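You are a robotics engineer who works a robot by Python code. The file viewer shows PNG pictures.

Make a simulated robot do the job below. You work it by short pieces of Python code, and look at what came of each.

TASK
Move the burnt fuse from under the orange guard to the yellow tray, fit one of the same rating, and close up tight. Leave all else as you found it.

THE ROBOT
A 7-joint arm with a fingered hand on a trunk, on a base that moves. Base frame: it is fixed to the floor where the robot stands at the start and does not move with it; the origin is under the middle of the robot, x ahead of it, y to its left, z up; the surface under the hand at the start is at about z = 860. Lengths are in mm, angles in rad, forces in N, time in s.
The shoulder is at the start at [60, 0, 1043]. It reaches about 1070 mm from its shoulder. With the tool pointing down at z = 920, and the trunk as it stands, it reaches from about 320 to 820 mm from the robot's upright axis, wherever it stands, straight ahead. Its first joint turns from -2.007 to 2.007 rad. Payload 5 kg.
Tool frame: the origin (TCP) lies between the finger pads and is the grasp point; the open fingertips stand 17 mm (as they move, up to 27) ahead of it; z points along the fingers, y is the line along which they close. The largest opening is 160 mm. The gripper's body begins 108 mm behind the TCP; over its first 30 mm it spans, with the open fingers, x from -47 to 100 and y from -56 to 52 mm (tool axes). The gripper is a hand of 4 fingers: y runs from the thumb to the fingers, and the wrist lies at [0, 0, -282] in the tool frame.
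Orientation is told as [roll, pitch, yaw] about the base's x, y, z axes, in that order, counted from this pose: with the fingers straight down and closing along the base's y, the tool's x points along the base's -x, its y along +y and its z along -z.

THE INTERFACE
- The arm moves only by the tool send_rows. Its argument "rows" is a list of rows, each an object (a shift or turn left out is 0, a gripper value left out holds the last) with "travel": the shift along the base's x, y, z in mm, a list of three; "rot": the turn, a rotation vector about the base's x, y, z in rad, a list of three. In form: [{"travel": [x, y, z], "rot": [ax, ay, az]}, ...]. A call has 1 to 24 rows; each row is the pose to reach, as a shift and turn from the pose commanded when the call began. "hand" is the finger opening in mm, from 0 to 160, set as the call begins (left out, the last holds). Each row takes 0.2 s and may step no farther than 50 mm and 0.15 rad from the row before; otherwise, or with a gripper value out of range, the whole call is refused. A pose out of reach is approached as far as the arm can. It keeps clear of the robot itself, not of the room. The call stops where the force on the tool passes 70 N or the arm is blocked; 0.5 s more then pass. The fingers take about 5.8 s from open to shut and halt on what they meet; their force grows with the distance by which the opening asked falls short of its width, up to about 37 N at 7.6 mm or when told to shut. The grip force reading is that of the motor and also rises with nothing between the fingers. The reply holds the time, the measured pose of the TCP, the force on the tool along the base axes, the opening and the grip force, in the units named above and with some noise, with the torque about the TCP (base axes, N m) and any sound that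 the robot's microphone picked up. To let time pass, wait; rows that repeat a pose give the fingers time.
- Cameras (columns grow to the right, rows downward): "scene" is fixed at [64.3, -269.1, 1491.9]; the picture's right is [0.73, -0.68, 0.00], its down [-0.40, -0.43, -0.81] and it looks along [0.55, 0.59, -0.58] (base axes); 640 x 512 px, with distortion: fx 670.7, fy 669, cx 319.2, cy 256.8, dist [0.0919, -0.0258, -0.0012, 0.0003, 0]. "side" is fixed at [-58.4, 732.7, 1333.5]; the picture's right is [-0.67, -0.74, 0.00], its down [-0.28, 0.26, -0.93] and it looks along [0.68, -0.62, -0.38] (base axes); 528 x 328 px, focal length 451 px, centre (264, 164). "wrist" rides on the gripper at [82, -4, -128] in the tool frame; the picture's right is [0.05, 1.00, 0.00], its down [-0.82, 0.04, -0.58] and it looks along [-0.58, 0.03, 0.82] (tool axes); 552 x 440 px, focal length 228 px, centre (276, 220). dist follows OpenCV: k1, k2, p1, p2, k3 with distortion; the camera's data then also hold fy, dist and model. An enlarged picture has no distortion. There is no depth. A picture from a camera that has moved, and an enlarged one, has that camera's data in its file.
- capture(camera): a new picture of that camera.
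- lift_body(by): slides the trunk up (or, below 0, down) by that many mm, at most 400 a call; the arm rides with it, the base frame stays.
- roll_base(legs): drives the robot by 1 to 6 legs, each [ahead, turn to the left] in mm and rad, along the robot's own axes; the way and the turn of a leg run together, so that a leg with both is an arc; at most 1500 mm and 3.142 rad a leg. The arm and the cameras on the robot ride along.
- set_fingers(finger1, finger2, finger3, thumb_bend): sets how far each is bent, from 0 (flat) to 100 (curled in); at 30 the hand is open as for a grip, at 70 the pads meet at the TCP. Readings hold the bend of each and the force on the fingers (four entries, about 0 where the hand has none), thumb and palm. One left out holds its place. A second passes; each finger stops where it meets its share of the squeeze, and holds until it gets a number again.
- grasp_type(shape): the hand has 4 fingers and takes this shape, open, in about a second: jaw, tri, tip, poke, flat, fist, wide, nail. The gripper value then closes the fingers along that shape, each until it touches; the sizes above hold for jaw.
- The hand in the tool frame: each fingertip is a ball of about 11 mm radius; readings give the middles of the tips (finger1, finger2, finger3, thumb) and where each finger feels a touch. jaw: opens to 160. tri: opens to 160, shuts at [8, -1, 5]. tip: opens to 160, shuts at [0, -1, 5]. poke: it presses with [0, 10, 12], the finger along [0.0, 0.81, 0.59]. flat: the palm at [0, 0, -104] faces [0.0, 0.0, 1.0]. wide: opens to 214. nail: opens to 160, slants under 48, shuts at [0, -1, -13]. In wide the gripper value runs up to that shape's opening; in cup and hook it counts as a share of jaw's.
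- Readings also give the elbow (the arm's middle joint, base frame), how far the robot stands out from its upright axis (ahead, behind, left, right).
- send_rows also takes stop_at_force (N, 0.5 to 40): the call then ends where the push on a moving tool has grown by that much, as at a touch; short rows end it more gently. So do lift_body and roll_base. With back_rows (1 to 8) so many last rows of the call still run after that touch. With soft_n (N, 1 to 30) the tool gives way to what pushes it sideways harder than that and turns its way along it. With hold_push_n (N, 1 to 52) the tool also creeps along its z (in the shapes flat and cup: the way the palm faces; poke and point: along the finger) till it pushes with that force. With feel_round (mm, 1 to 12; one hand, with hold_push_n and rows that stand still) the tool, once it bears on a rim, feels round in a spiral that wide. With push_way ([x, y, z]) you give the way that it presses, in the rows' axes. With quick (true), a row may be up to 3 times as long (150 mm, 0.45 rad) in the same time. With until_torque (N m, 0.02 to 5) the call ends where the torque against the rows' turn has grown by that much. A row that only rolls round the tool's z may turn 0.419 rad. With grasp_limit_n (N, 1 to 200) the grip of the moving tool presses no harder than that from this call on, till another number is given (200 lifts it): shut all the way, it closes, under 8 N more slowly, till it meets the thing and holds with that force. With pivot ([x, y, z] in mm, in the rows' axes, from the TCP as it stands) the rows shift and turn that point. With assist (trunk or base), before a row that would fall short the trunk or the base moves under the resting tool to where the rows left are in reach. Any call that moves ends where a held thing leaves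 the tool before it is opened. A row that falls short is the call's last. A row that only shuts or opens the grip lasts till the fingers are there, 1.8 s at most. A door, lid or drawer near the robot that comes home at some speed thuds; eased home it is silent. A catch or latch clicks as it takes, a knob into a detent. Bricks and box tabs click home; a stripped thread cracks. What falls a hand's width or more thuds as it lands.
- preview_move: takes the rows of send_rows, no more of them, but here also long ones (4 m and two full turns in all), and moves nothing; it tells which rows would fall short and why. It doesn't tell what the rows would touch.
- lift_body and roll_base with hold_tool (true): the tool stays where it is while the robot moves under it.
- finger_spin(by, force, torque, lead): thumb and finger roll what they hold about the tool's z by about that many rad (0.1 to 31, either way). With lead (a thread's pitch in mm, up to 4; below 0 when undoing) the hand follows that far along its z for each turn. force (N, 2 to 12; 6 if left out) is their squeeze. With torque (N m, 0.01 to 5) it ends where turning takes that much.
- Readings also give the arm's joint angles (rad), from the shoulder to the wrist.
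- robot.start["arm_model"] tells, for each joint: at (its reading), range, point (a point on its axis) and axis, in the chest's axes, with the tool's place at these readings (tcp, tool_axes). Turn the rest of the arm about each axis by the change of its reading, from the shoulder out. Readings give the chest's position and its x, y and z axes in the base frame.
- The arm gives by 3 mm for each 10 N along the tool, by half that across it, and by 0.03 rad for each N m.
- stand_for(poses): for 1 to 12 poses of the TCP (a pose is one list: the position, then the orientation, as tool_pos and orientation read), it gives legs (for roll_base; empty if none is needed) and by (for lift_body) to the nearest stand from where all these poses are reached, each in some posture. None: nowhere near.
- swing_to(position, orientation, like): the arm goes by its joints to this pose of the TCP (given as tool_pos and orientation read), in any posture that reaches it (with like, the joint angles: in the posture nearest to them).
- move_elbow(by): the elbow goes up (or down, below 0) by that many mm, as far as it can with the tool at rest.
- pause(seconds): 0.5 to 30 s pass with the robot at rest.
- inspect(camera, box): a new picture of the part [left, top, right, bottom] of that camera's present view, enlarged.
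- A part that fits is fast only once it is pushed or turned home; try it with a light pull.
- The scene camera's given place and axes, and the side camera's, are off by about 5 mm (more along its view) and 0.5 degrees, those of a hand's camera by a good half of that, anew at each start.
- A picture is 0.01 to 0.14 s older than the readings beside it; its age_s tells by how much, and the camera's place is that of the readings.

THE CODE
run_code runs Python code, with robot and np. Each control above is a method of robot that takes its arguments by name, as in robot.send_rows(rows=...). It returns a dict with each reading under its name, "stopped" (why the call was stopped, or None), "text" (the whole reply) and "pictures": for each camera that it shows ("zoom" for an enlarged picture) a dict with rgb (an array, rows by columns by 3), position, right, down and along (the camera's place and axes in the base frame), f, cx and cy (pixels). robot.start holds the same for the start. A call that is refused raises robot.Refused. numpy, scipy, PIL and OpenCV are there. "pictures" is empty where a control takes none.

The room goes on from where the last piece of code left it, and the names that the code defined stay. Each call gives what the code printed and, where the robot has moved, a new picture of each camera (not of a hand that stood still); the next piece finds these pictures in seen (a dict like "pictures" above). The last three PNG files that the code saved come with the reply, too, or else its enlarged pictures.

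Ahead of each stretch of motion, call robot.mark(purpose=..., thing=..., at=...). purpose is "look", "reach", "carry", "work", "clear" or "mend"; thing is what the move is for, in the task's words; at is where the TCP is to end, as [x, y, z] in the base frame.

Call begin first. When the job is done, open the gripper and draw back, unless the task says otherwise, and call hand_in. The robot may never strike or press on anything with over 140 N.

Request:
begin()

```text
The code runs in /workdir/runs/start0.
t: 0.0
tool_pos: [423.3, 346.9, 1012.3]
orientation: [0.001, -0.001, 0.0]
contact_force: [-0.1, -0.1, -0.5]
ft_torque: [0.0, -0.01, 0.02]
width: 160.1
grip_force: 0.1
shape: jaw
bend: [30.0, 30.0, 30.0, 30.0]
finger forces: [0.0, 0.0, 0.0, 0.0, 0.0, 0.1]
fingertips: [[29.9, 89.9, 7.6], [-0.2, 89.5, 6.0], [-30.9, 90.7, 6.6], [0.6, -91.9, 3.6]]
joint angles: [-0.429, 0.243, 0.389, 1.744, -0.494, 1.389, -1.119]
elbow: [171.0, 64.5, 1411.4]
trunk travel left (down, up): [-652.0, 338.0]
robot x, y, heading: [0.2, 1.3, 0.001]
stands out: [485.0, 302.0, 450.0, 345.0]
chest position: [0.7, -0.0, 1043.0]
chest axes: [[1.0, 0.0, 0.0], [0.0, 1.0, -0.0002], [0.0, 0.0002, 1.0]]
at 0 s; pictures: scene, wrist, side
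```

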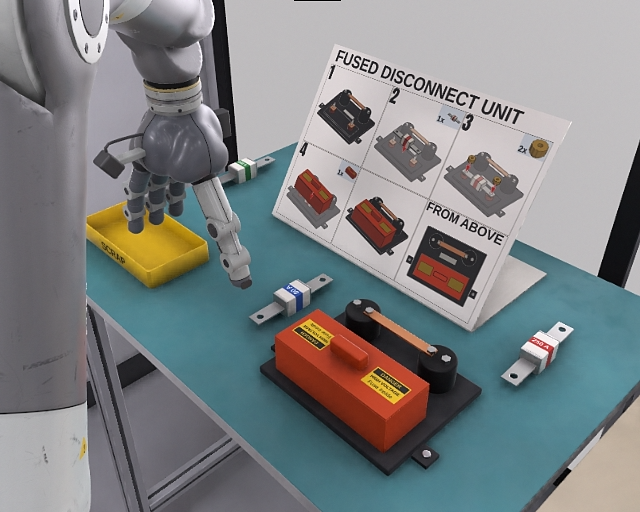

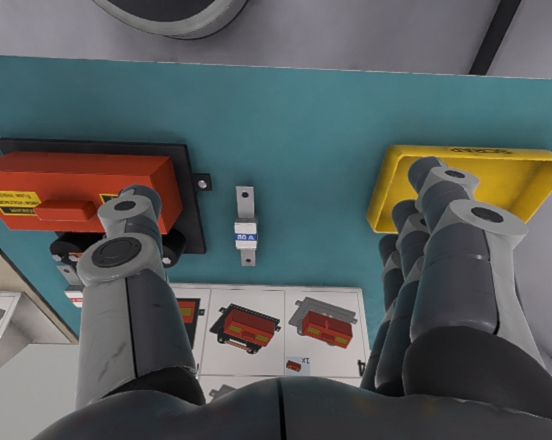

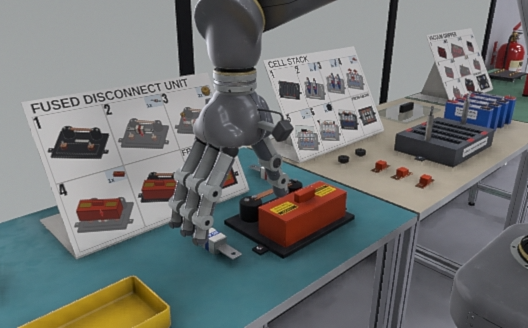

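```python
from PIL import Image
import json
def save(p,name):
    Image.fromarray(np.asarray(p['rgb']).astype(np.uint8)).save(name)
def zoom(cam,box,name):
    r=robot.inspect(camera=cam,box=box)
    p=r['pictures']['zoom']; save(p,name); return p
print(robot.start.keys())
print(robot.start['arm_model'])
z1=zoom('scene',[270,40,580,330],'z1.png')
z2=zoom('scene',[245,270,495,490],'z2.png')
z3=zoom('scene',[430,120,560,230],'z3.png')
print({k:v for k,v in z1.items() if k!='rgb'}, z1['rgb'].shape)
for c,p in robot.start['pictures'].items(): print(c,{k:v for k,v in p.items() if k!='rgb'})
```

```text
dict_keys(['stopped', 'text', 't', 'tool_pos', 'orientation', 'contact_force', 'ft_torque', 'width', 'grip_force', 'shape', 'bend', 'finger forces', 'fingertips', 'joint angles', 'elbow', 'trunk travel left (down, up)', 'robot x, y, heading', 'stands out', 'chest position', 'chest axes', 'pictures', 'arm_model'])
{'at': [-0.42987, 0.24208, 0.38886, 1.74376, -0.4934, 1.38928, -1.11876], 'range': [[-1.95477, 1.95477], [-0.31416, 2.70526], [-2.56563, 2.56563], [0.03491, 2.56563], [-2.86234, 2.86234], [-2.86234, 2.86234], [-3.00197, 3.00197]], 'point': [[60.0, -0.1, -99.9], [60.0, -0.2, 0.1], [85.2, 11.4, 112.8], [170.3, 66.9, 366.9], [260.1, 162.6, 354.7], [423.5, 347.4, 251.7], [423.5, 347.4, 181.7]], 'axis': [[0.0, 0.0002, -1.0], [-0.4168, 0.909, 0.0001], [0.2178, 0.0997, 0.9709], [-0.7203, 0.6877, 0.0909], [0.6113, 0.6913, -0.3854], [-0.3781, 0.7791, -0.5], [0.0001, 0.0002, -1.0]], 'slides': [False, False, False, False, False, False, False], 'tcp': [423.5, 347.5, -30.0], 'tool_axes': [[-1.0, 0.0001, -0.0001], [0.0001, 1.0, 0.0002], [0.0001, 0.0002, -1.0]]}
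{'position': array([  64.3, -269.1, 1491.9]), 'right': array([ 0.7299, -0.6835,  0.    ]), 'down': array([-0.3991, -0.4262, -0.8118]), 'along': array([ 0.5549,  0.5926, -0.5839]), 'f': 1191.0, 'cx': 135.1, 'cy': 381.7, 'age_s': 0.108} (512, 640, 3)
scene {'position': array([  64.3, -269.1, 1491.9]), 'right': array([ 0.7299, -0.6835,  0.    ]), 'down': array([-0.3991, -0.4262, -0.8118]), 'along': array([ 0.5549,  0.5926, -0.5839]), 'f': 670.7, 'cx': 319.2, 'cy': 256.8, 'fy': 669.0, 'dist': array([ 0.0919, -0.0258, -0.0012,  0.0003,  0.    ]), 'model': 'radial', 'age_s': 0.108}
wrist {'position': array([ 343.9,  343.8, 1141. ]), 'right': array([-5.100e-02,  9.987e-01,  5.000e-04]), 'down': array([0.8145, 0.0412, 0.5787]), 'along': array([ 0.5779,  0.03  , -0.8156]), 'f': 228.3, 'cx': 276.0, 'cy': 220.0, 'age_s': 0.025}
side {'position': array([ -58.4,  732.7, 1333.5]), 'right': array([-0.6743, -0.7384,  0.    ]), 'down': array([-0.2799,  0.2556, -0.9254]), 'along': array([ 0.6833, -0.624 , -0.3791]), 'f': 450.6, 'cx': 264.0, 'cy': 164.0, 'age_s': 0.079}
at 0 s; pictures: z1.png, z2.png, z3.png
```

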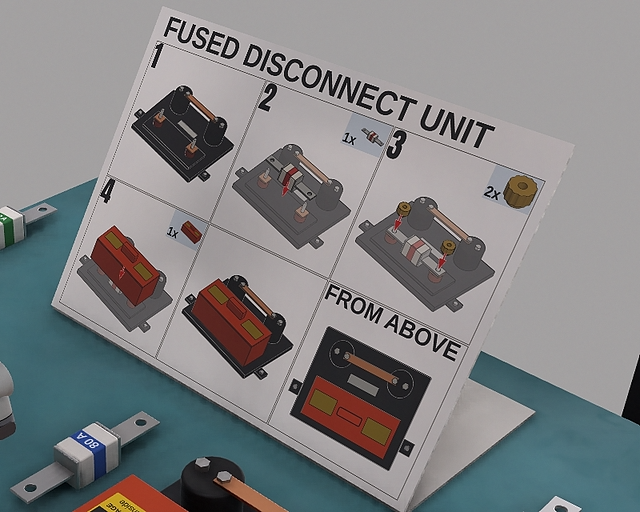

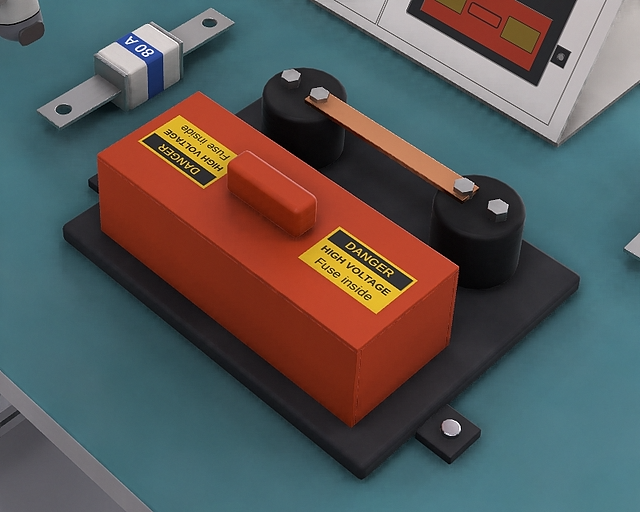

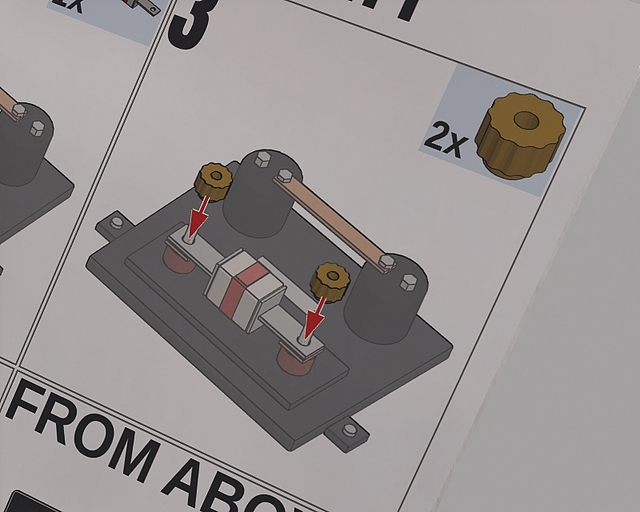

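```python
z1=zoom('scene',[210,135,290,199],'z1.png')
z2=zoom('scene',[490,315,590,395],'z2.png')
z3=zoom('side',[190,160,370,272],'z3.png')
```

```text
at 0 s; pictures: z1.png, z2.png, z3.png
```

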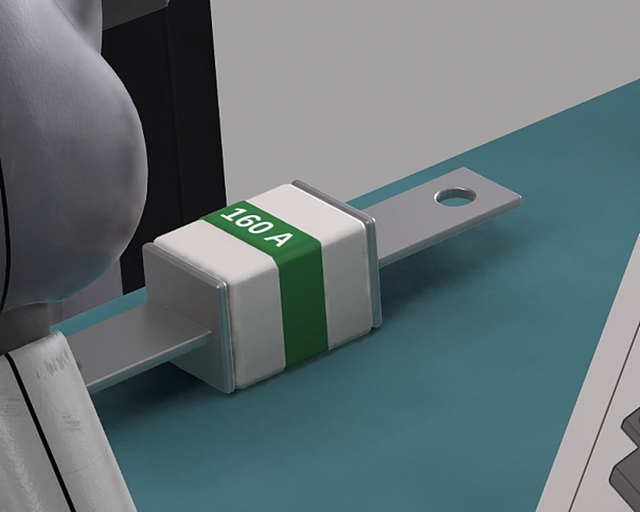

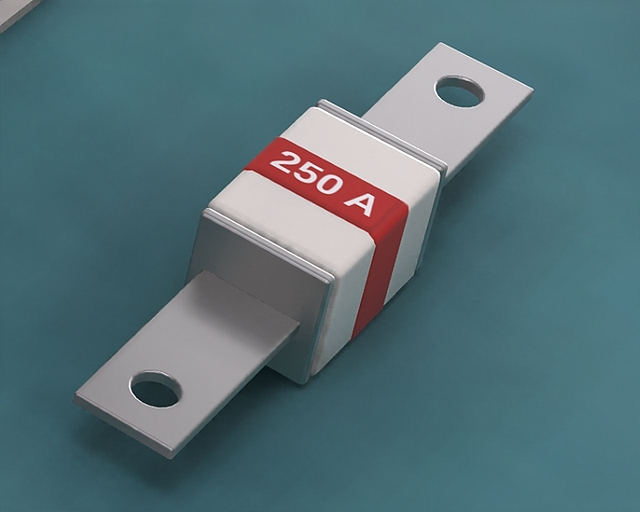

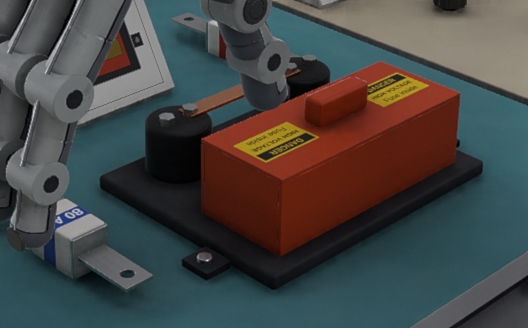

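```python
z4=zoom('scene',[305,75,395,147],'z4.png')
z5=zoom('scene',[365,100,470,184],'z5.png')
z6=zoom('scene',[275,155,375,235],'z6.png')
```

```text
at 0 s; pictures: z4.png, z5.png, z6.png
```

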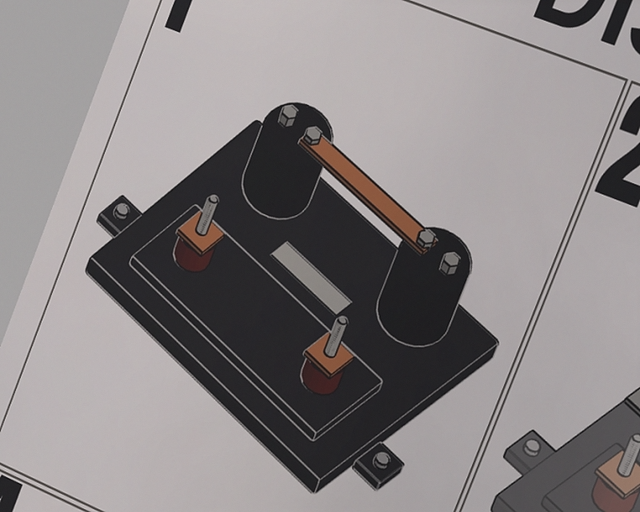

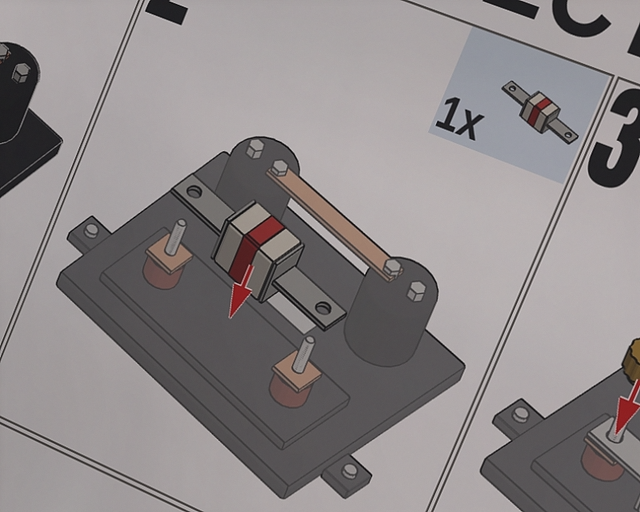

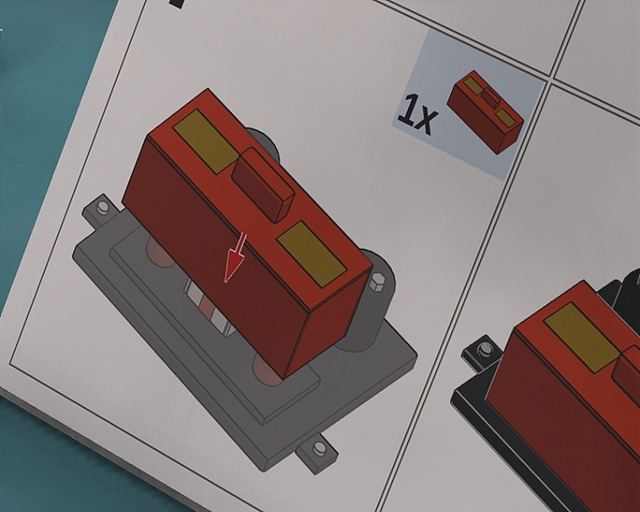

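```python
import cv2
def ray(p,u,v):
    if 'dist' in p and p.get('dist') is not None:
        K=np.array([[p['f'],0,p['cx']],[0,p.get('fy',p['f']),p['cy']],[0,0,1]])
        x,y=cv2.undistortPoints(np.array([[[u,v]]],float),K,np.array(p['dist']))[0,0]
    else:
        x=(u-p['cx'])/p['f']; y=(v-p['cy'])/p.get('fy',p['f'])
    d=x*np.array(p['right'])+y*np.array(p['down'])+np.array(p['along'])
    return np.array(p['position'],float), d/np.linalg.norm(d)
def onz(p,u,v,z):
    o,d=ray(p,u,v); return o+d*(z-o[2])/d[2]
def tri(*obs):
    A=np.zeros((3,3));b=np.zeros(3);rs=[]
    for p,u,v in obs:
        o,d=ray(p,u,v);M=np.eye(3)-np.outer(d,d);A+=M;b+=M@o;rs.append((o,M))
    X=np.linalg.solve(A,b)
    return X.round(1),[round(float(np.linalg.norm(M@(X-o))),1) for o,M in rs]
def proj(p,X):
    d=np.array(X,float)-p['position']; x=d@p['right']/(d@p['along']); y=d@p['down']/(d@p['along'])
    if 'dist' in p:
        k1,k2,p1,p2,k3=p['dist'];r2=x*x+y*y;s=1+k1*r2+k2*r2*r2
        x,y=x*s+2*p1*x*y+p2*(r2+2*x*x),y*s+p1*(r2+2*y*y)+2*p2*x*y
    return np.array([p['cx']+p['f']*x,p['cy']+p.get('fy',p['f'])*y])
np.set_printoptions(suppress=True,precision=3)
S0=zoom('scene',[245,270,495,490],'z1.png')
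D0=zoom('side',[190,160,370,272],'z2.png')
W0=zoom('wrist',[0,110,270,325],'z3.png')
W1=zoom('wrist',[160,130,310,280],'z4.png')
W2=zoom('wrist',[0,130,150,250],'z5.png')
for p in (S0,D0,W0,W1): print(p['f'],p['cx'],p['cy'])
```

```text
1572.8 202.0 -31.0
1319.6 217.1 11.7
466.8 564.3 225.1
669.8 396.3 264.0
at 0 s; pictures: z3.png, z4.png, z5.png
```

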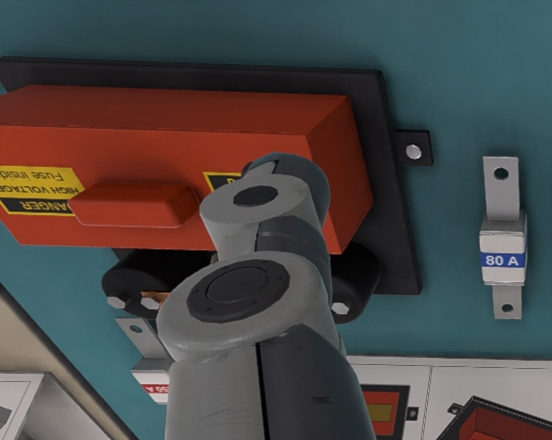

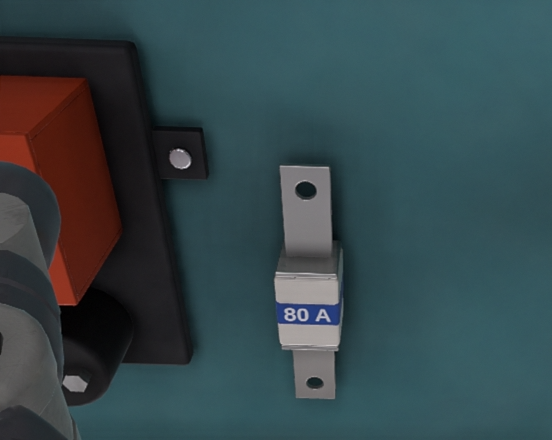

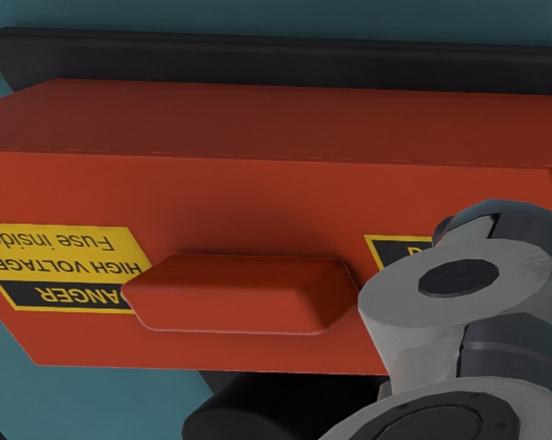

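```python
print('top +y -x',tri((S0,98,154),(D0,281,179),(W0,306,135)),tri((S0,98,154),(D0,281,179)))
print('top +y +x',tri((S0,199,91),(D0,201,139),(W0,341,254)),tri((S0,199,91),(D0,201,139)))
print('top -y +x',tri((S0,459,266),(D0,381,62),(W0,20,244)),tri((S0,459,266),(D0,381,62)))
print('top -y -x',tri((S0,358,349),(D0,460,95)))
print('bot +y -x',tri((S0,101,231),(D0,281,256),(W0,347,96)))
print('bot -y -x',tri((S0,351,427),(D0,455,163),(W0,32,85)))
print('bot +y +x',tri((D0,203,213),(W0,373,203)))
print('80 hole near',tri((S0,63,108),(D0,127,273),(W1,305.5,189.5)))
print('80 hole far',tri((S0,209,22),(W1,315,382.5)))
print('bolt +y',tri((S0,290,75),(D0,166,116),(W1,75,384)))
print('tab screw +y',tri((D0,204,256),(W1,180,158)))
S=robot.start['pictures']['scene'];D=robot.start['pictures']['side'];W=robot.start['pictures']['wrist']
for n,u,v,z in [('160',243,169,880),('250',540,347,880),('tray',150,274,885),('tray',207,242,885),('tray',88,219,885),('card l',273,214,860),('card r',472,331,860),('card rb',547,273,860),('edge',90,297,860),('edge',310,510,860),('edge r',535,510,860),('edge r',638,385,860),('plate',388,470,870),('plate',481,389,870),('plate',261,368,870),('back',295,144,860),('back',638,295,860)]:
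    print(n,onz(S,u,v,z))
for n,u,v,z in [('edge',0,56,860),('edge',550,78,860),('tray',393,146,885),('tray',372,233,885),('tray',550,150,885),('card',362,289,860)]:
    print(n,onz(W,u,v,z))
H1=zoom('scene',[320,325,380,373],'z1.png')
H2=zoom('side',[285,178,325,208],'z2.png')
```

```text
top +y -x (array([446.7, 219.9, 926.6]), [0.1, 1.6, 1.6]) (array([445.8, 219. , 927.2]), [0.5, 0.5])
top +y +x (array([520.8, 220.8, 926.9]), [0.1, 2.1, 2.2]) (array([519.5, 219.9, 927.1]), [0.8, 0.8])
top -y +x (array([523.5,  37.7, 926.2]), [0.5, 2.0, 1.6]) (array([522.4,  37.6, 926.1]), [1.1, 1.1])
top -y -x (array([449. ,  37. , 924.8]), [1.0, 1.0])
bot +y -x (array([446.2, 219.2, 870.9]), [0.5, 1.8, 2.1])
bot -y -x (array([449.7,  36.7, 869.6]), [0.5, 1.4, 1.5])
bot +y +x (array([521.6, 219.7, 869.9]), [2.8, 2.8])
80 hole near (array([491.2, 308.9, 876.5]), [0.5, 2.2, 2.2])
80 hole far (array([615.3, 312.4, 874.4]), [0.5, 0.5])
bolt +y (array([576.4, 204.1, 917.4]), [0.3, 2.1, 2.4])
tab screw +y (array([482.1, 253. , 868.8]), [1.8, 1.8])
160 [736.042 660.57  880.   ]
250 [717.736   7.657 880.   ]
tray [427.134 486.782 885.   ]
tray [538.113 498.672 885.   ]
tray [434.046 688.135 885.   ]
card l [694.004 522.974 860.   ]
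card r [698.733  97.492 860.   ]
card rb [892.198 100.068 860.   ]
edge [348.269 528.829 860.   ]
edge [345.852  45.75  860.   ]
edge r [ 518.838 -113.055  860.   ]
edge r [ 767.487 -102.247  860.   ]
plate [436.519  18.392 870.   ]
plate [609.335  20.045 870.   ]
plate [432.639 233.862 870.   ]
back [905.538 703.622 860.   ]
back [940.302 -18.304 860.   ]
edge [356.322  68.492 860.   ]
edge [346.311 631.507 860.   ]
tray [417.351 478.693 885.   ]
tray [541.137 491.784 885.   ]
tray [412.761 657.464 885.   ]
card [697.002 527.472 860.   ]
at 0 s; pictures: z1.png, z2.png
```

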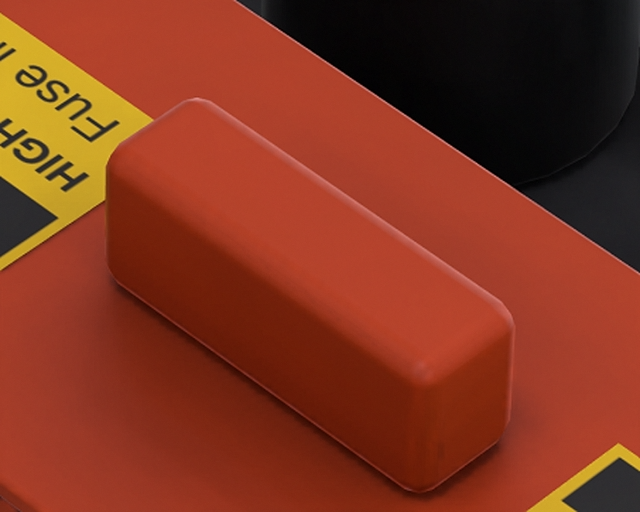

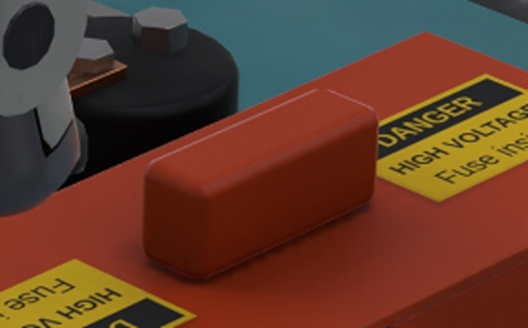

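```python
print('ins', onz(S0,304,86,913), onz(S0,480,197,913), onz(S0,436,200,913), onz(S0,524,200,913))
print('bar', onz(S0,305,99,915), onz(S0,325,88,915))
print('handle',onz(H1,420,497,926),onz(H1,106,277,926),onz(H1,515,440,926), tri((H1,106,160),(H2,196,197)))
from scipy.spatial.transform import Rotation as Rot
from scipy.interpolate import CubicSpline, PchipInterpolator
cmd={'p':np.array([423.5,347.3,1012.6]),'R':Rot.identity()}
last=robot.start
def show(r):
    global last
    last=r
    keys=['t','tool_pos','orientation','contact_force','ft_torque','width','grip_force','finger forces','fingertips','joint angles']
    print('stopped:',r['stopped']); 
    print(r['text'])
def sync(r):
    cmd['p']=np.array(r['tool_pos'],float)
def Ryaw(y): return Rot.from_euler('xyz',[0,0,y])
def plan(pts,yaw=None,R=None,vmax=38,wmax=0.13,blend=25,rot_span=(0,1),nmin=2):
    """rows along a polyline with rounded corners and eased ends"""
    P=[cmd['p']]+[np.array(p,float) for p in pts]
    dense=[P[0]]
    for i in range(1,len(P)-1):
        a,b,c=P[i-1],P[i],P[i+1]
        la,lc=np.linalg.norm(b-a),np.linalg.norm(c-b)
        ra=min(blend,la*0.5);rc=min(blend,lc*0.5)
        s=b+(a-b)/la*ra;e=b+(c-b)/lc*rc
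        for t in np.linspace(0,1,12): dense.append((1-t)**2*s+2*t*(1-t)*b+t*t*e)
    dense.append(P[-1]);dense=np.array(dense)
    s=np.r_[0,np.cumsum(np.linalg.norm(np.diff(dense,axis=0),axis=1))];L=s[-1]
    R1=R if R is not None else (Ryaw(yaw) if yaw is not None else cmd['R'])
    rv=(R1*cmd['R'].inv()).as_rotvec()
    for n in range(nmin,25):
        t=np.arange(0,n+1)/n
        a=0.25
        f=np.where(t<a,t*t/(2*a),np.where(t>1-a,(1-a)-(1-t)**2/(2*a),t-a/2))/(1-a)
        X=np.stack([np.interp(f*L,s,dense[:,k]) for k in range(3)],1)
        g=np.clip((f-rot_span[0])/(rot_span[1]-rot_span[0]),0,1)
        if np.linalg.norm(np.diff(X,axis=0),axis=1).max()<=vmax and np.diff(g).max()*np.linalg.norm(rv)<=wmax: break
    rows=[{'travel':(X[i]-P[0]).tolist(),'rot':(rv*g[i]).tolist()} for i in range(1,n+1)]
    return rows,P[-1],R1
def go(pts,yaw=None,R=None,vmax=38,wmax=0.13,blend=25,rot_span=(0,1),nmin=2,hold=0,quiet=False,**kw):
    global last
    rows,p1,R1=plan(pts,yaw,R,vmax,wmax,blend,rot_span,nmin)
    rows=rows+[rows[-1]]*hold
    r=robot.send_rows(rows=rows,**kw)
    cmd['p']=p1;cmd['R']=R1
    if r['stopped'] or 'hold_push_n' in kw or 'soft_n' in kw: sync(r)
    last=r
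    if quiet: print(len(rows),'rows',r['stopped'],r['tool_pos'],r['orientation'],r['contact_force'],r['width'])
    else: print(len(rows),'rows'); show(r)
    return r
YG=-np.pi/2+0.013
rows,_,_=plan([[485,129,990]],yaw=YG)
print(len(rows),robot.preview_move(rows=rows)['text'])
Z=zoom('scene',[80,90,290,300],'z1.png')
Z=zoom('side',[140,70,330,260],'z2.png')
```

```text
ins [578.739 195.041 913.   ] [580.882  69.209 913.   ] [562.306  83.537 913.   ] [595.93   52.052 913.   ]
bar [569.165 185.164 915.   ] [584.4   184.055 915.   ]
handle [479.378 105.682 926.   ] [478.202 153.955 926.   ] [493.27 104.58 926.  ] (array([476.8, 153. , 944.8]), [0.6, 0.6])
16 every row is in reach
fingertips at the last pose, as now bent (base frame): [[575.0, 160.0, 984.0], [575.0, 130.0, 984.0], [575.0, 100.0, 984.0], [393.0, 128.0, 987.0]]
at 0 s; pictures: scene, wrist, side, z1.png, z2.png
```

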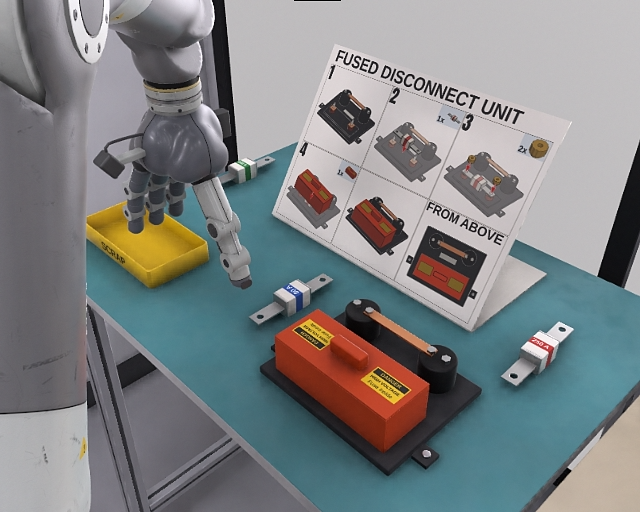

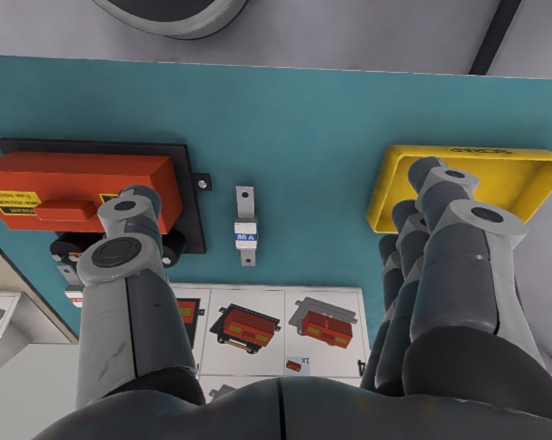

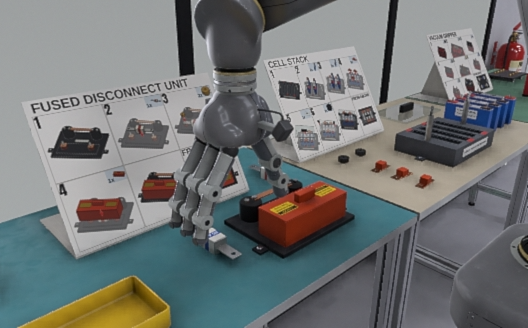

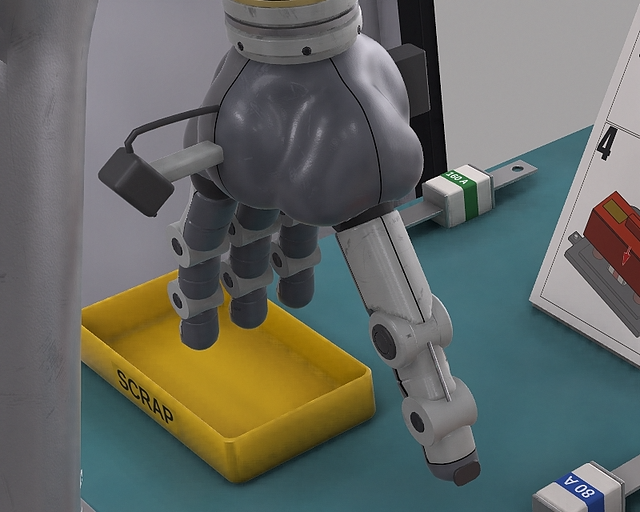

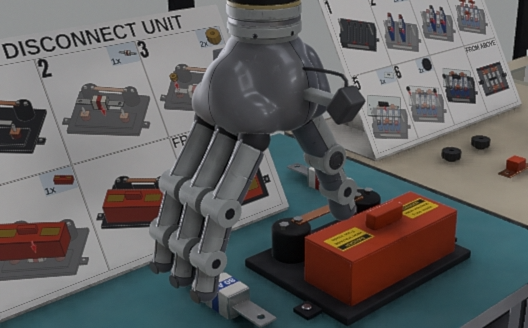

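```python
robot.mark(purpose='reach',thing='orange guard',at=[485,129,925])
r=go([[485,129,1003],[485,129,965]],yaw=YG,rot_span=(0,0.88),hand=98)
```

```text
19 rows
stopped: None
t: 4.1
tool_pos: [485.1, 130.1, 966.3]
orientation: [-0.004, 0.001, -1.558]
contact_force: [0.8, -0.2, -0.4]
ft_torque: [-0.01, 0.02, 0.0]
width: 96.1
grip_force: 0.0
shape: jaw
bend: [46.0, 46.0, 46.0, 46.0]
finger forces: [0.0, 0.0, 0.0, 0.0, 0.1, 0.0]
fingertips: [[30.1, 59.1, 6.0], [0.3, 58.7, 6.3], [-29.4, 59.0, 5.5], [-0.1, -61.3, 4.0]]
joint angles: [-0.216, 0.133, 0.084, 1.995, -0.339, 1.194, -0.037]
elbow: [148.8, 22.3, 1421.5]
joints allow a turn about the tool's z of: [2.967, -2.967]
trunk travel left (down, up): [-652.0, 338.0]
robot x, y, heading: [0.2, 1.3, 0.001]
stands out: [575.0, 302.0, 345.0, 345.0]
chest position: [0.8, -0.0, 1043.0]
chest axes: [[1.0, 0.0, -0.0001], [0.0, 1.0, -0.0001], [0.0001, 0.0001, 1.0]]
at 4 s; pictures: scene, wrist, side
```

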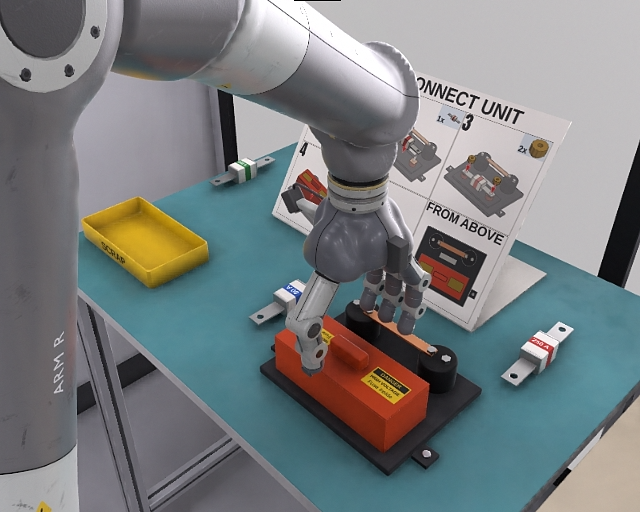

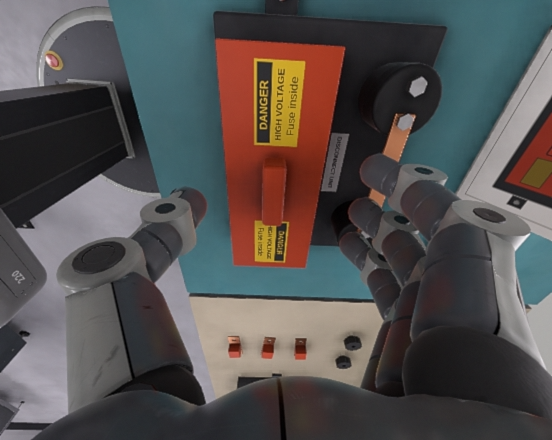

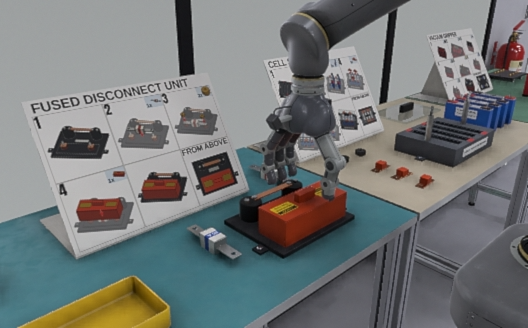

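```python
Wg=zoom('wrist',[130,10,470,281],'z1.png')
w=seen['wrist']
for u,v in [(216,39),(345,46),(306,268),(232,266)]: print(onz(w,u,v,926))
print(w['position'])
T=zoom('scene',[75,180,215,292],'z2.png')
```

```text
[444.778 218.963 926.   ]
[519.305 220.709 926.   ]
[522.928  35.623 926.   ]
[445.722  33.146 926.   ]
[ 480.4  211.7 1092.7]
at 4 s; pictures: z1.png, z2.png
```

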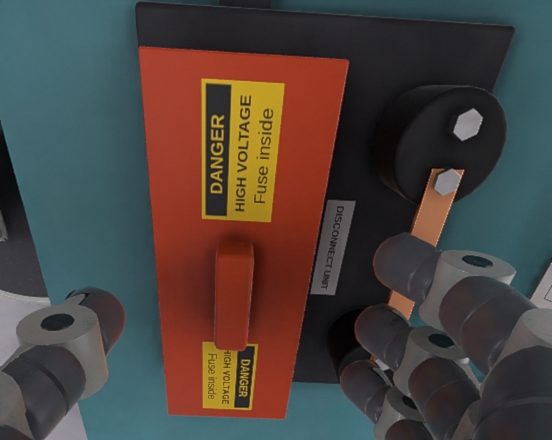

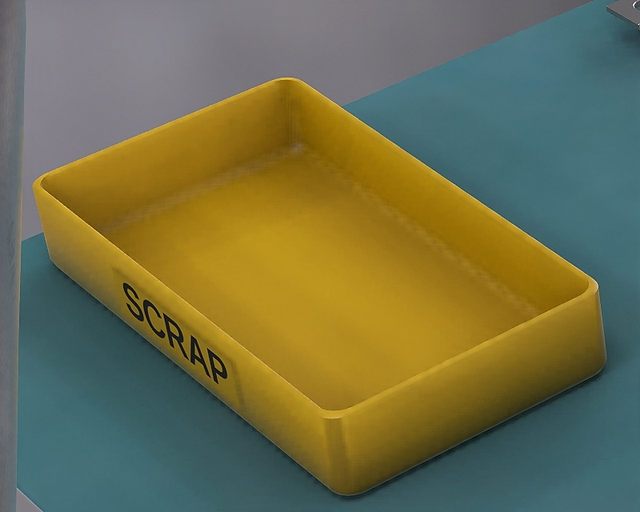

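```python
robot.mark(purpose='reach',thing='orange guard',at=[485,128,916])
r=go([[485,128,916]],vmax=18,quiet=True)
if not r['stopped']:
    r=robot.send_rows(rows=[{'travel':[0,0,0]}],hand=60,grasp_limit_n=25); show(r)
```

```text
4 rows None [484.9, 129.0, 915.5] [-0.006, 0.001, -1.558] [0.6, 0.3, 0.4] 96.1
stopped: None
t: 6.5
tool_pos: [483.3, 128.6, 915.0]
orientation: [-0.006, 0.001, -1.558]
contact_force: [-6.2, 0.1, -0.2]
mean force: [-2.78, -0.12, -0.3]
ft_torque: [-0.02, -0.13, -0.03]
width: 68.5
grip_force: 25.1
shape: jaw
bend: [54.0, 54.0, 54.0, 52.0]
finger forces: [6.5, 6.5, 6.9, 0.0, 25.4, 0.1]
fingertips: [[29.8, 42.9, 5.7], [-1.1, 43.1, 6.7], [-30.4, 42.6, 6.0], [-0.2, -48.7, 3.6]]
touch: [[30.2, 34.8, 5.7], [0.0, 35.4, 6.7], [-30.1, 35.1, 6.0], [0.0, -39.0, 3.7]]
joint angles: [-0.216, 0.197, 0.082, 2.061, -0.295, 1.038, 0.016]
elbow: [170.9, 29.0, 1415.5]
joints allow a turn about the tool's z of: [3.142, -3.142]
trunk travel left (down, up): [-652.0, 338.0]
robot x, y, heading: [0.1, 1.3, 0.001]
stands out: [568.0, 302.0, 345.0, 345.0]
chest position: [0.3, -0.1, 1043.0]
chest axes: [[1.0, 0.0001, 0.0003], [-0.0001, 1.0, -0.0001], [-0.0003, 0.0001, 1.0]]
at 7 s; pictures: scene, wrist, side
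```

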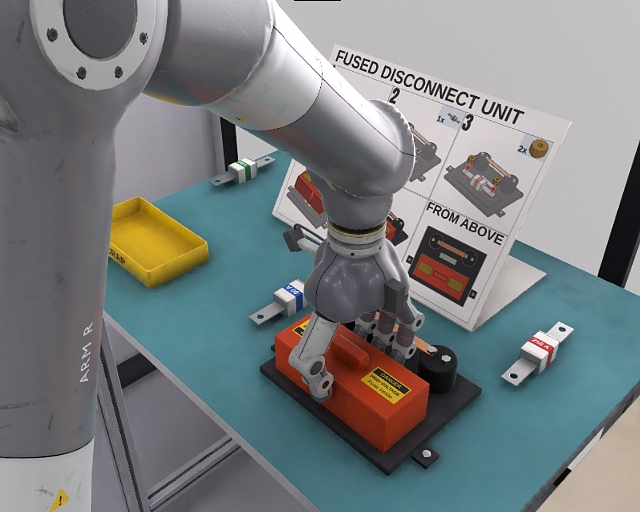

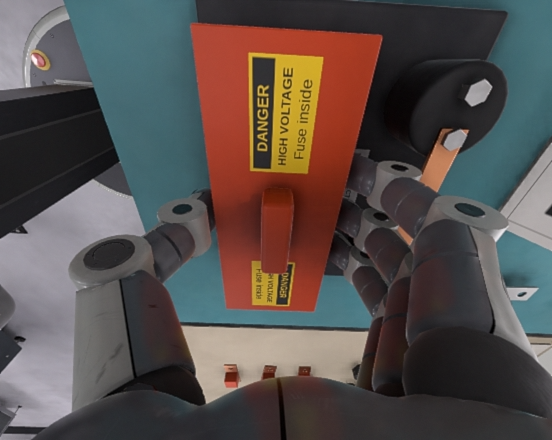

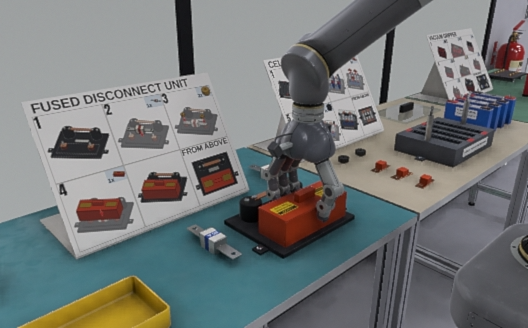

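```python
Wgrip=seen['wrist']; Sgrip=seen['scene']; Rgrip=last
Wgz=zoom('wrist',[130,0,520,320],'ref.png')
robot.mark(purpose='carry',thing='orange guard',at=[483.5,128,990])
r=go([[483.3,128,919],[483.3,128,932]],vmax=5,blend=1,stop_at_force=30)
```

```text
5 rows
stopped: None
t: 7.9
tool_pos: [482.5, 127.7, 932.2]
orientation: [-0.002, 0.001, -1.558]
contact_force: [1.3, 0.3, -0.5]
ft_torque: [0.0, 0.0, 0.0]
width: 68.1
grip_force: 25.1
shape: jaw
bend: [54.0, 54.0, 54.0, 52.0]
finger forces: [7.7, 7.7, 8.0, 0.0, 23.4, 0.0]
fingertips: [[29.8, 42.9, 5.7], [-1.1, 43.1, 6.7], [-30.4, 42.6, 6.0], [0.2, -48.1, 4.0]]
touch: [[29.6, 34.6, 6.1], [-0.3, 36.0, 6.0], [-30.2, 34.7, 6.5], [0.6, -39.5, 4.1]]
joint angles: [-0.215, 0.171, 0.084, 2.042, -0.309, 1.089, -0.003]
elbow: [162.3, 27.3, 1418.2]
joints allow a turn about the tool's z of: [3.142, -3.142]
trunk travel left (down, up): [-652.0, 338.0]
robot x, y, heading: [0.2, 1.3, 0.001]
stands out: [569.0, 302.0, 345.0, 345.0]
chest position: [0.8, -0.1, 1043.0]
chest axes: [[1.0, 0.0, 0.0], [0.0, 1.0, -0.0001], [0.0, 0.0001, 1.0]]
heard: pop
at 8 s; pictures: scene, wrist, side, ref.png
```

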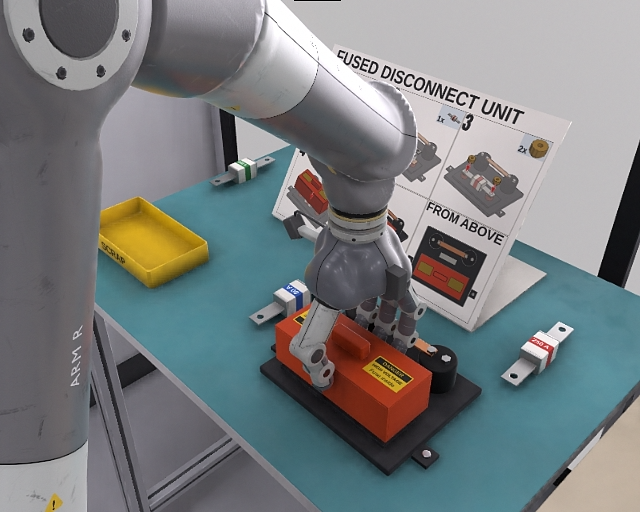

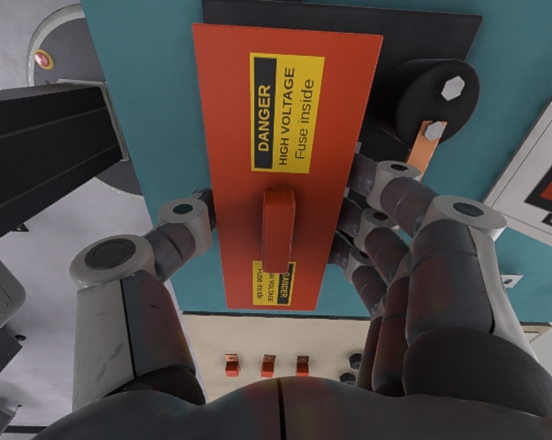

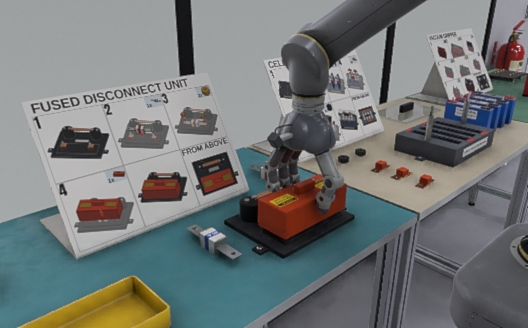

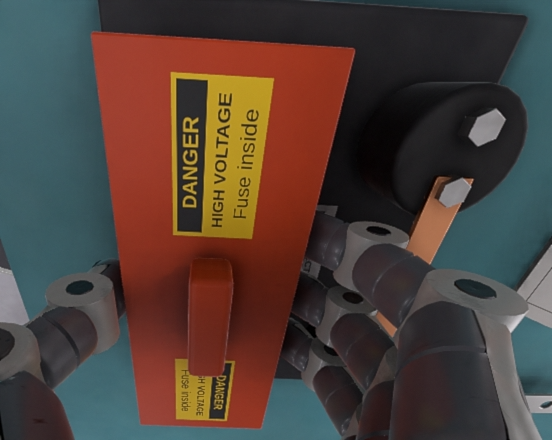

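```python
robot.mark(purpose='carry',thing='orange guard',at=[412,355,905])
r=go([[483.3,128,1005],[412,355,1005],[412,355,916]],blend=25,quiet=True)
if not r['stopped']:
    r=go([[412,355,900]],vmax=3,stop_at_force=3)
```

```text
14 rows None [411.7, 356.4, 915.2] [-0.004, -0.001, -1.558] [1.2, 0.0, -1.2] 68.0
8 rows
stopped: stopped in row 7: the force on the tool changed by as much as was asked; the commanded pose now lies on the row's line, as far along as the tool got
t: 12.9
tool_pos: [411.2, 356.1, 904.6]
orientation: [-0.002, 0.001, -1.558]
contact_force: [0.1, 0.0, 0.0]
ft_torque: [0.04, -0.06, -0.01]
width: 68.0
grip_force: 25.6
shape: jaw
bend: [54.0, 54.0, 54.0, 52.0]
finger forces: [7.6, 7.6, 7.8, 0.0, 23.6, 0.0]
fingertips: [[29.8, 42.9, 5.7], [-1.1, 43.1, 6.7], [-29.8, 42.4, 6.1], [0.2, -48.1, 4.0]]
touch: [[30.6, 35.8, 5.8], [0.7, 35.4, 6.9], [-30.3, 35.9, 6.4], [-0.1, -39.3, 3.8]]
joint angles: [-0.55, 0.351, 0.283, 1.892, -0.407, 1.072, 0.586]
elbow: [199.9, 98.5, 1393.5]
joints allow a turn about the tool's z of: [2.618, -4.014]
trunk travel left (down, up): [-652.0, 338.0]
robot x, y, heading: [0.2, 1.3, 0.001]
stands out: [497.0, 302.0, 463.0, 345.0]
chest position: [0.7, -0.0, 1043.0]
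chest axes: [[1.0, 0.0, 0.0], [0.0, 1.0, -0.0002], [0.0, 0.0002, 1.0]]
stopped in row 7: the force on the tool changed by as much as was asked; the commanded pose now lies on the row's line, as far along as the tool got
at 13 s; pictures: scene, wrist, side
```

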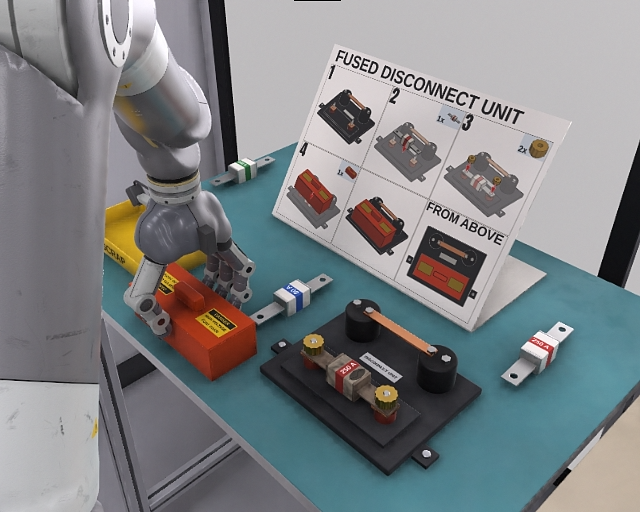

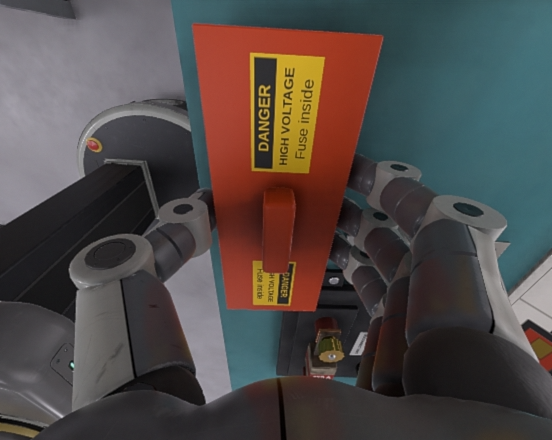

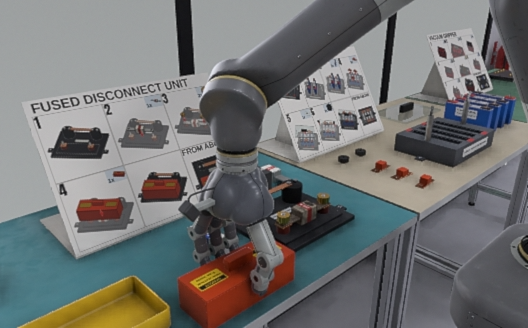

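```python
Wpark=seen['wrist']; Rpark=last
S1=zoom('scene',[285,320,430,436],'z1.png')
D1=zoom('side',[268,183,348,233],'z2.png')
W2=zoom('wrist',[280,300,380,380],'z3.png')
```

```text
at 13 s; pictures: z1.png, z2.png, z3.png
```

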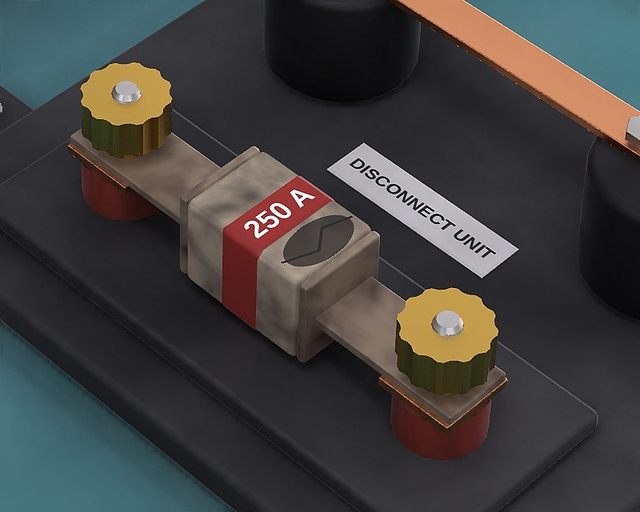

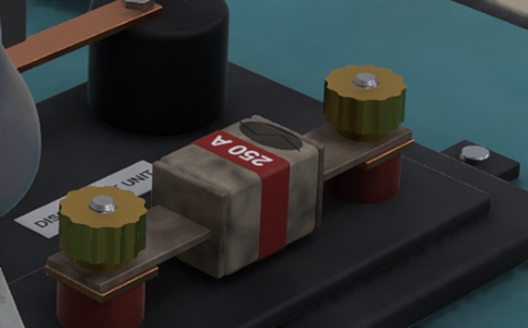

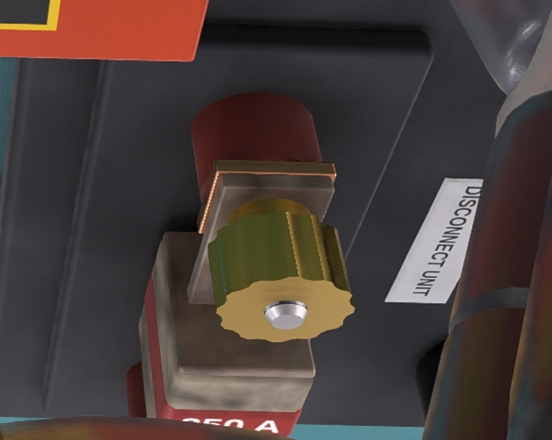

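```python
SA=zoom('scene',[288,328,343,372],'z4.png')
SB=zoom('scene',[358,381,413,425],'z5.png')
SF=zoom('scene',[315,348,385,404],'z6.png')
```

```text
at 13 s; pictures: z4.png, z5.png, z6.png
```

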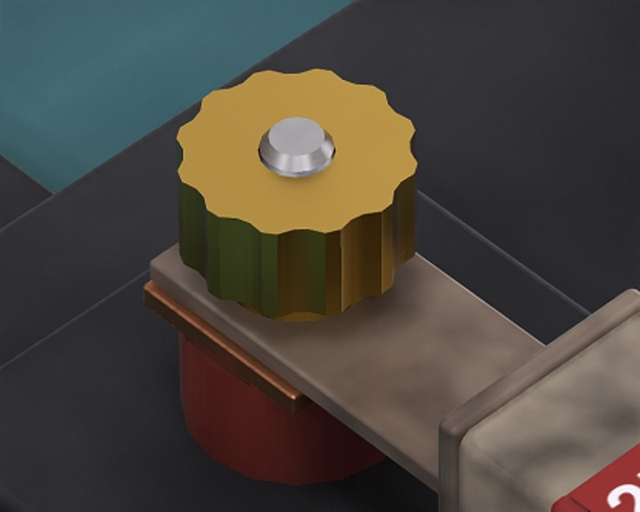

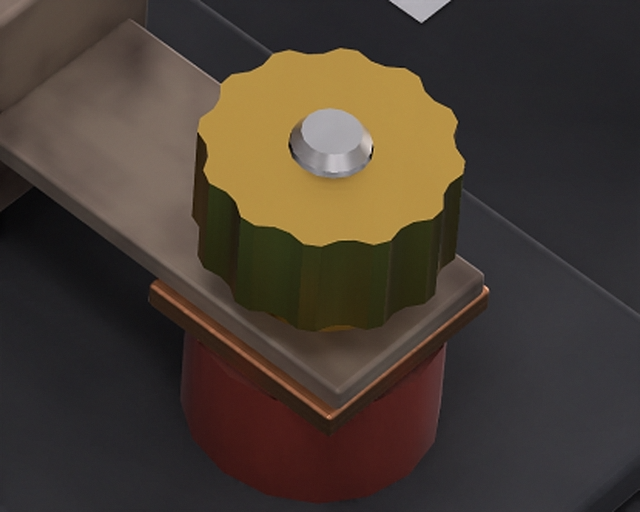

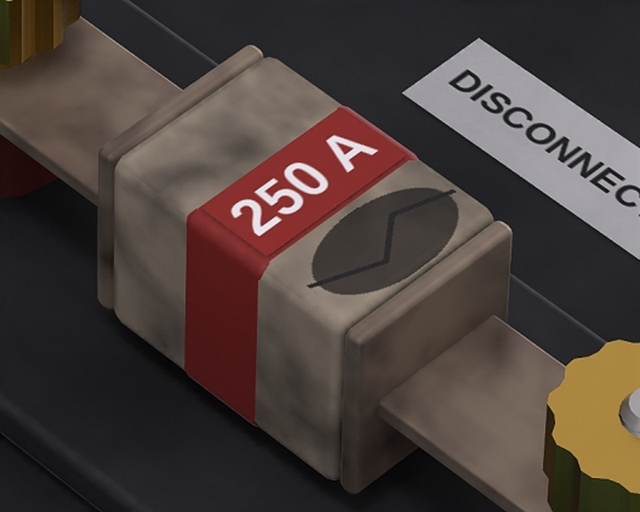

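```python
print('stud A',tri((SA,296.5,136),(D1,102.5,200),(W2,287,320)),tri((SA,296.5,136),(D1,102.5,200)),tri((SA,296.5,136),(W2,287,320)))
print('stud B',tri((SB,331.5,131),(D1,364.5,77)))
print('nut dia',np.linalg.norm(onz(SA,176,150,915)-onz(SA,418,152,915)), 'stud dia',np.linalg.norm(onz(SA,260,150,915)-onz(SA,335,151,915)))
P=onz(SA,290,234,915)
for z in range(898,906): print(z,proj(SA,[P[0],P[1],z]))
print('tab corner +y-x',tri((SA,151,263),(D1,100,283),(W2,222,190)))
print('tab corner -y-x',tri((SB,339,390),(D1,412,129)))
print('body top',tri((SF,100,150),(D1,220,197)),tri((SF,255,46),(D1,152,164)),tri((SF,355,340),(D1,324,146)))
for p in [(136,386),(460,90)]: pass
F0=zoom('scene',[490,315,590,395],'z2.png')
print(onz(F0,156,388,876.5),onz(F0,460,91,876.5))
print([onz(F0,u,v,876.5) for u,v in [(75,394),(172,450),(534,89),(441,42)]])
print([onz(F0,u,v,891) for u,v in [(203,211),(333,279),(447,165),(320,99)]])
```

```text
stud A (array([482.3, 188. , 918.9]), [0.2, 2.1, 2.1]) (array([482.7, 188.6, 917.2]), [0.7, 0.7]) (array([482.2, 187. , 920.3]), [0.7, 0.7])
stud B (array([485.3,  68.3, 916.2]), [0.4, 0.4])
nut dia 26.07322438811355 stud dia 8.082499380608283
898 [290.714 349.403]
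899 [290.664 342.677]
900 [290.614 335.943]
901 [290.563 329.198]
902 [290.513 322.445]
903 [290.462 315.682]
904 [290.412 308.91 ]
905 [290.361 302.128]
tab corner +y-x (array([471. , 199.1, 900.1]), [0.3, 2.2, 2.2])
tab corner -y-x (array([474.5,  56. , 897.4]), [0.3, 0.3])
body top (array([469.5, 152.1, 910. ]), [0.6, 0.6]) (array([498.2, 151.9, 910. ]), [0.7, 0.7]) (array([469.8, 105. , 910.4]), [0.5, 0.5])
[651.984   2.956 876.5  ] [773.528   8.362 876.5  ]
[array([638.997,  12.898, 876.5  ]), array([640.157,  -8.577, 876.5  ]), array([785.608,  -2.079, 876.5  ]), array([784.657,  19.55 , 876.5  ])]
[array([686.857,  18.039, 891.   ]), array([688.942, -10.448, 891.   ]), array([734.763,  -8.308, 891.   ]), array([733.398,  20.366, 891.   ])]
at 13 s; pictures: z2.png
```

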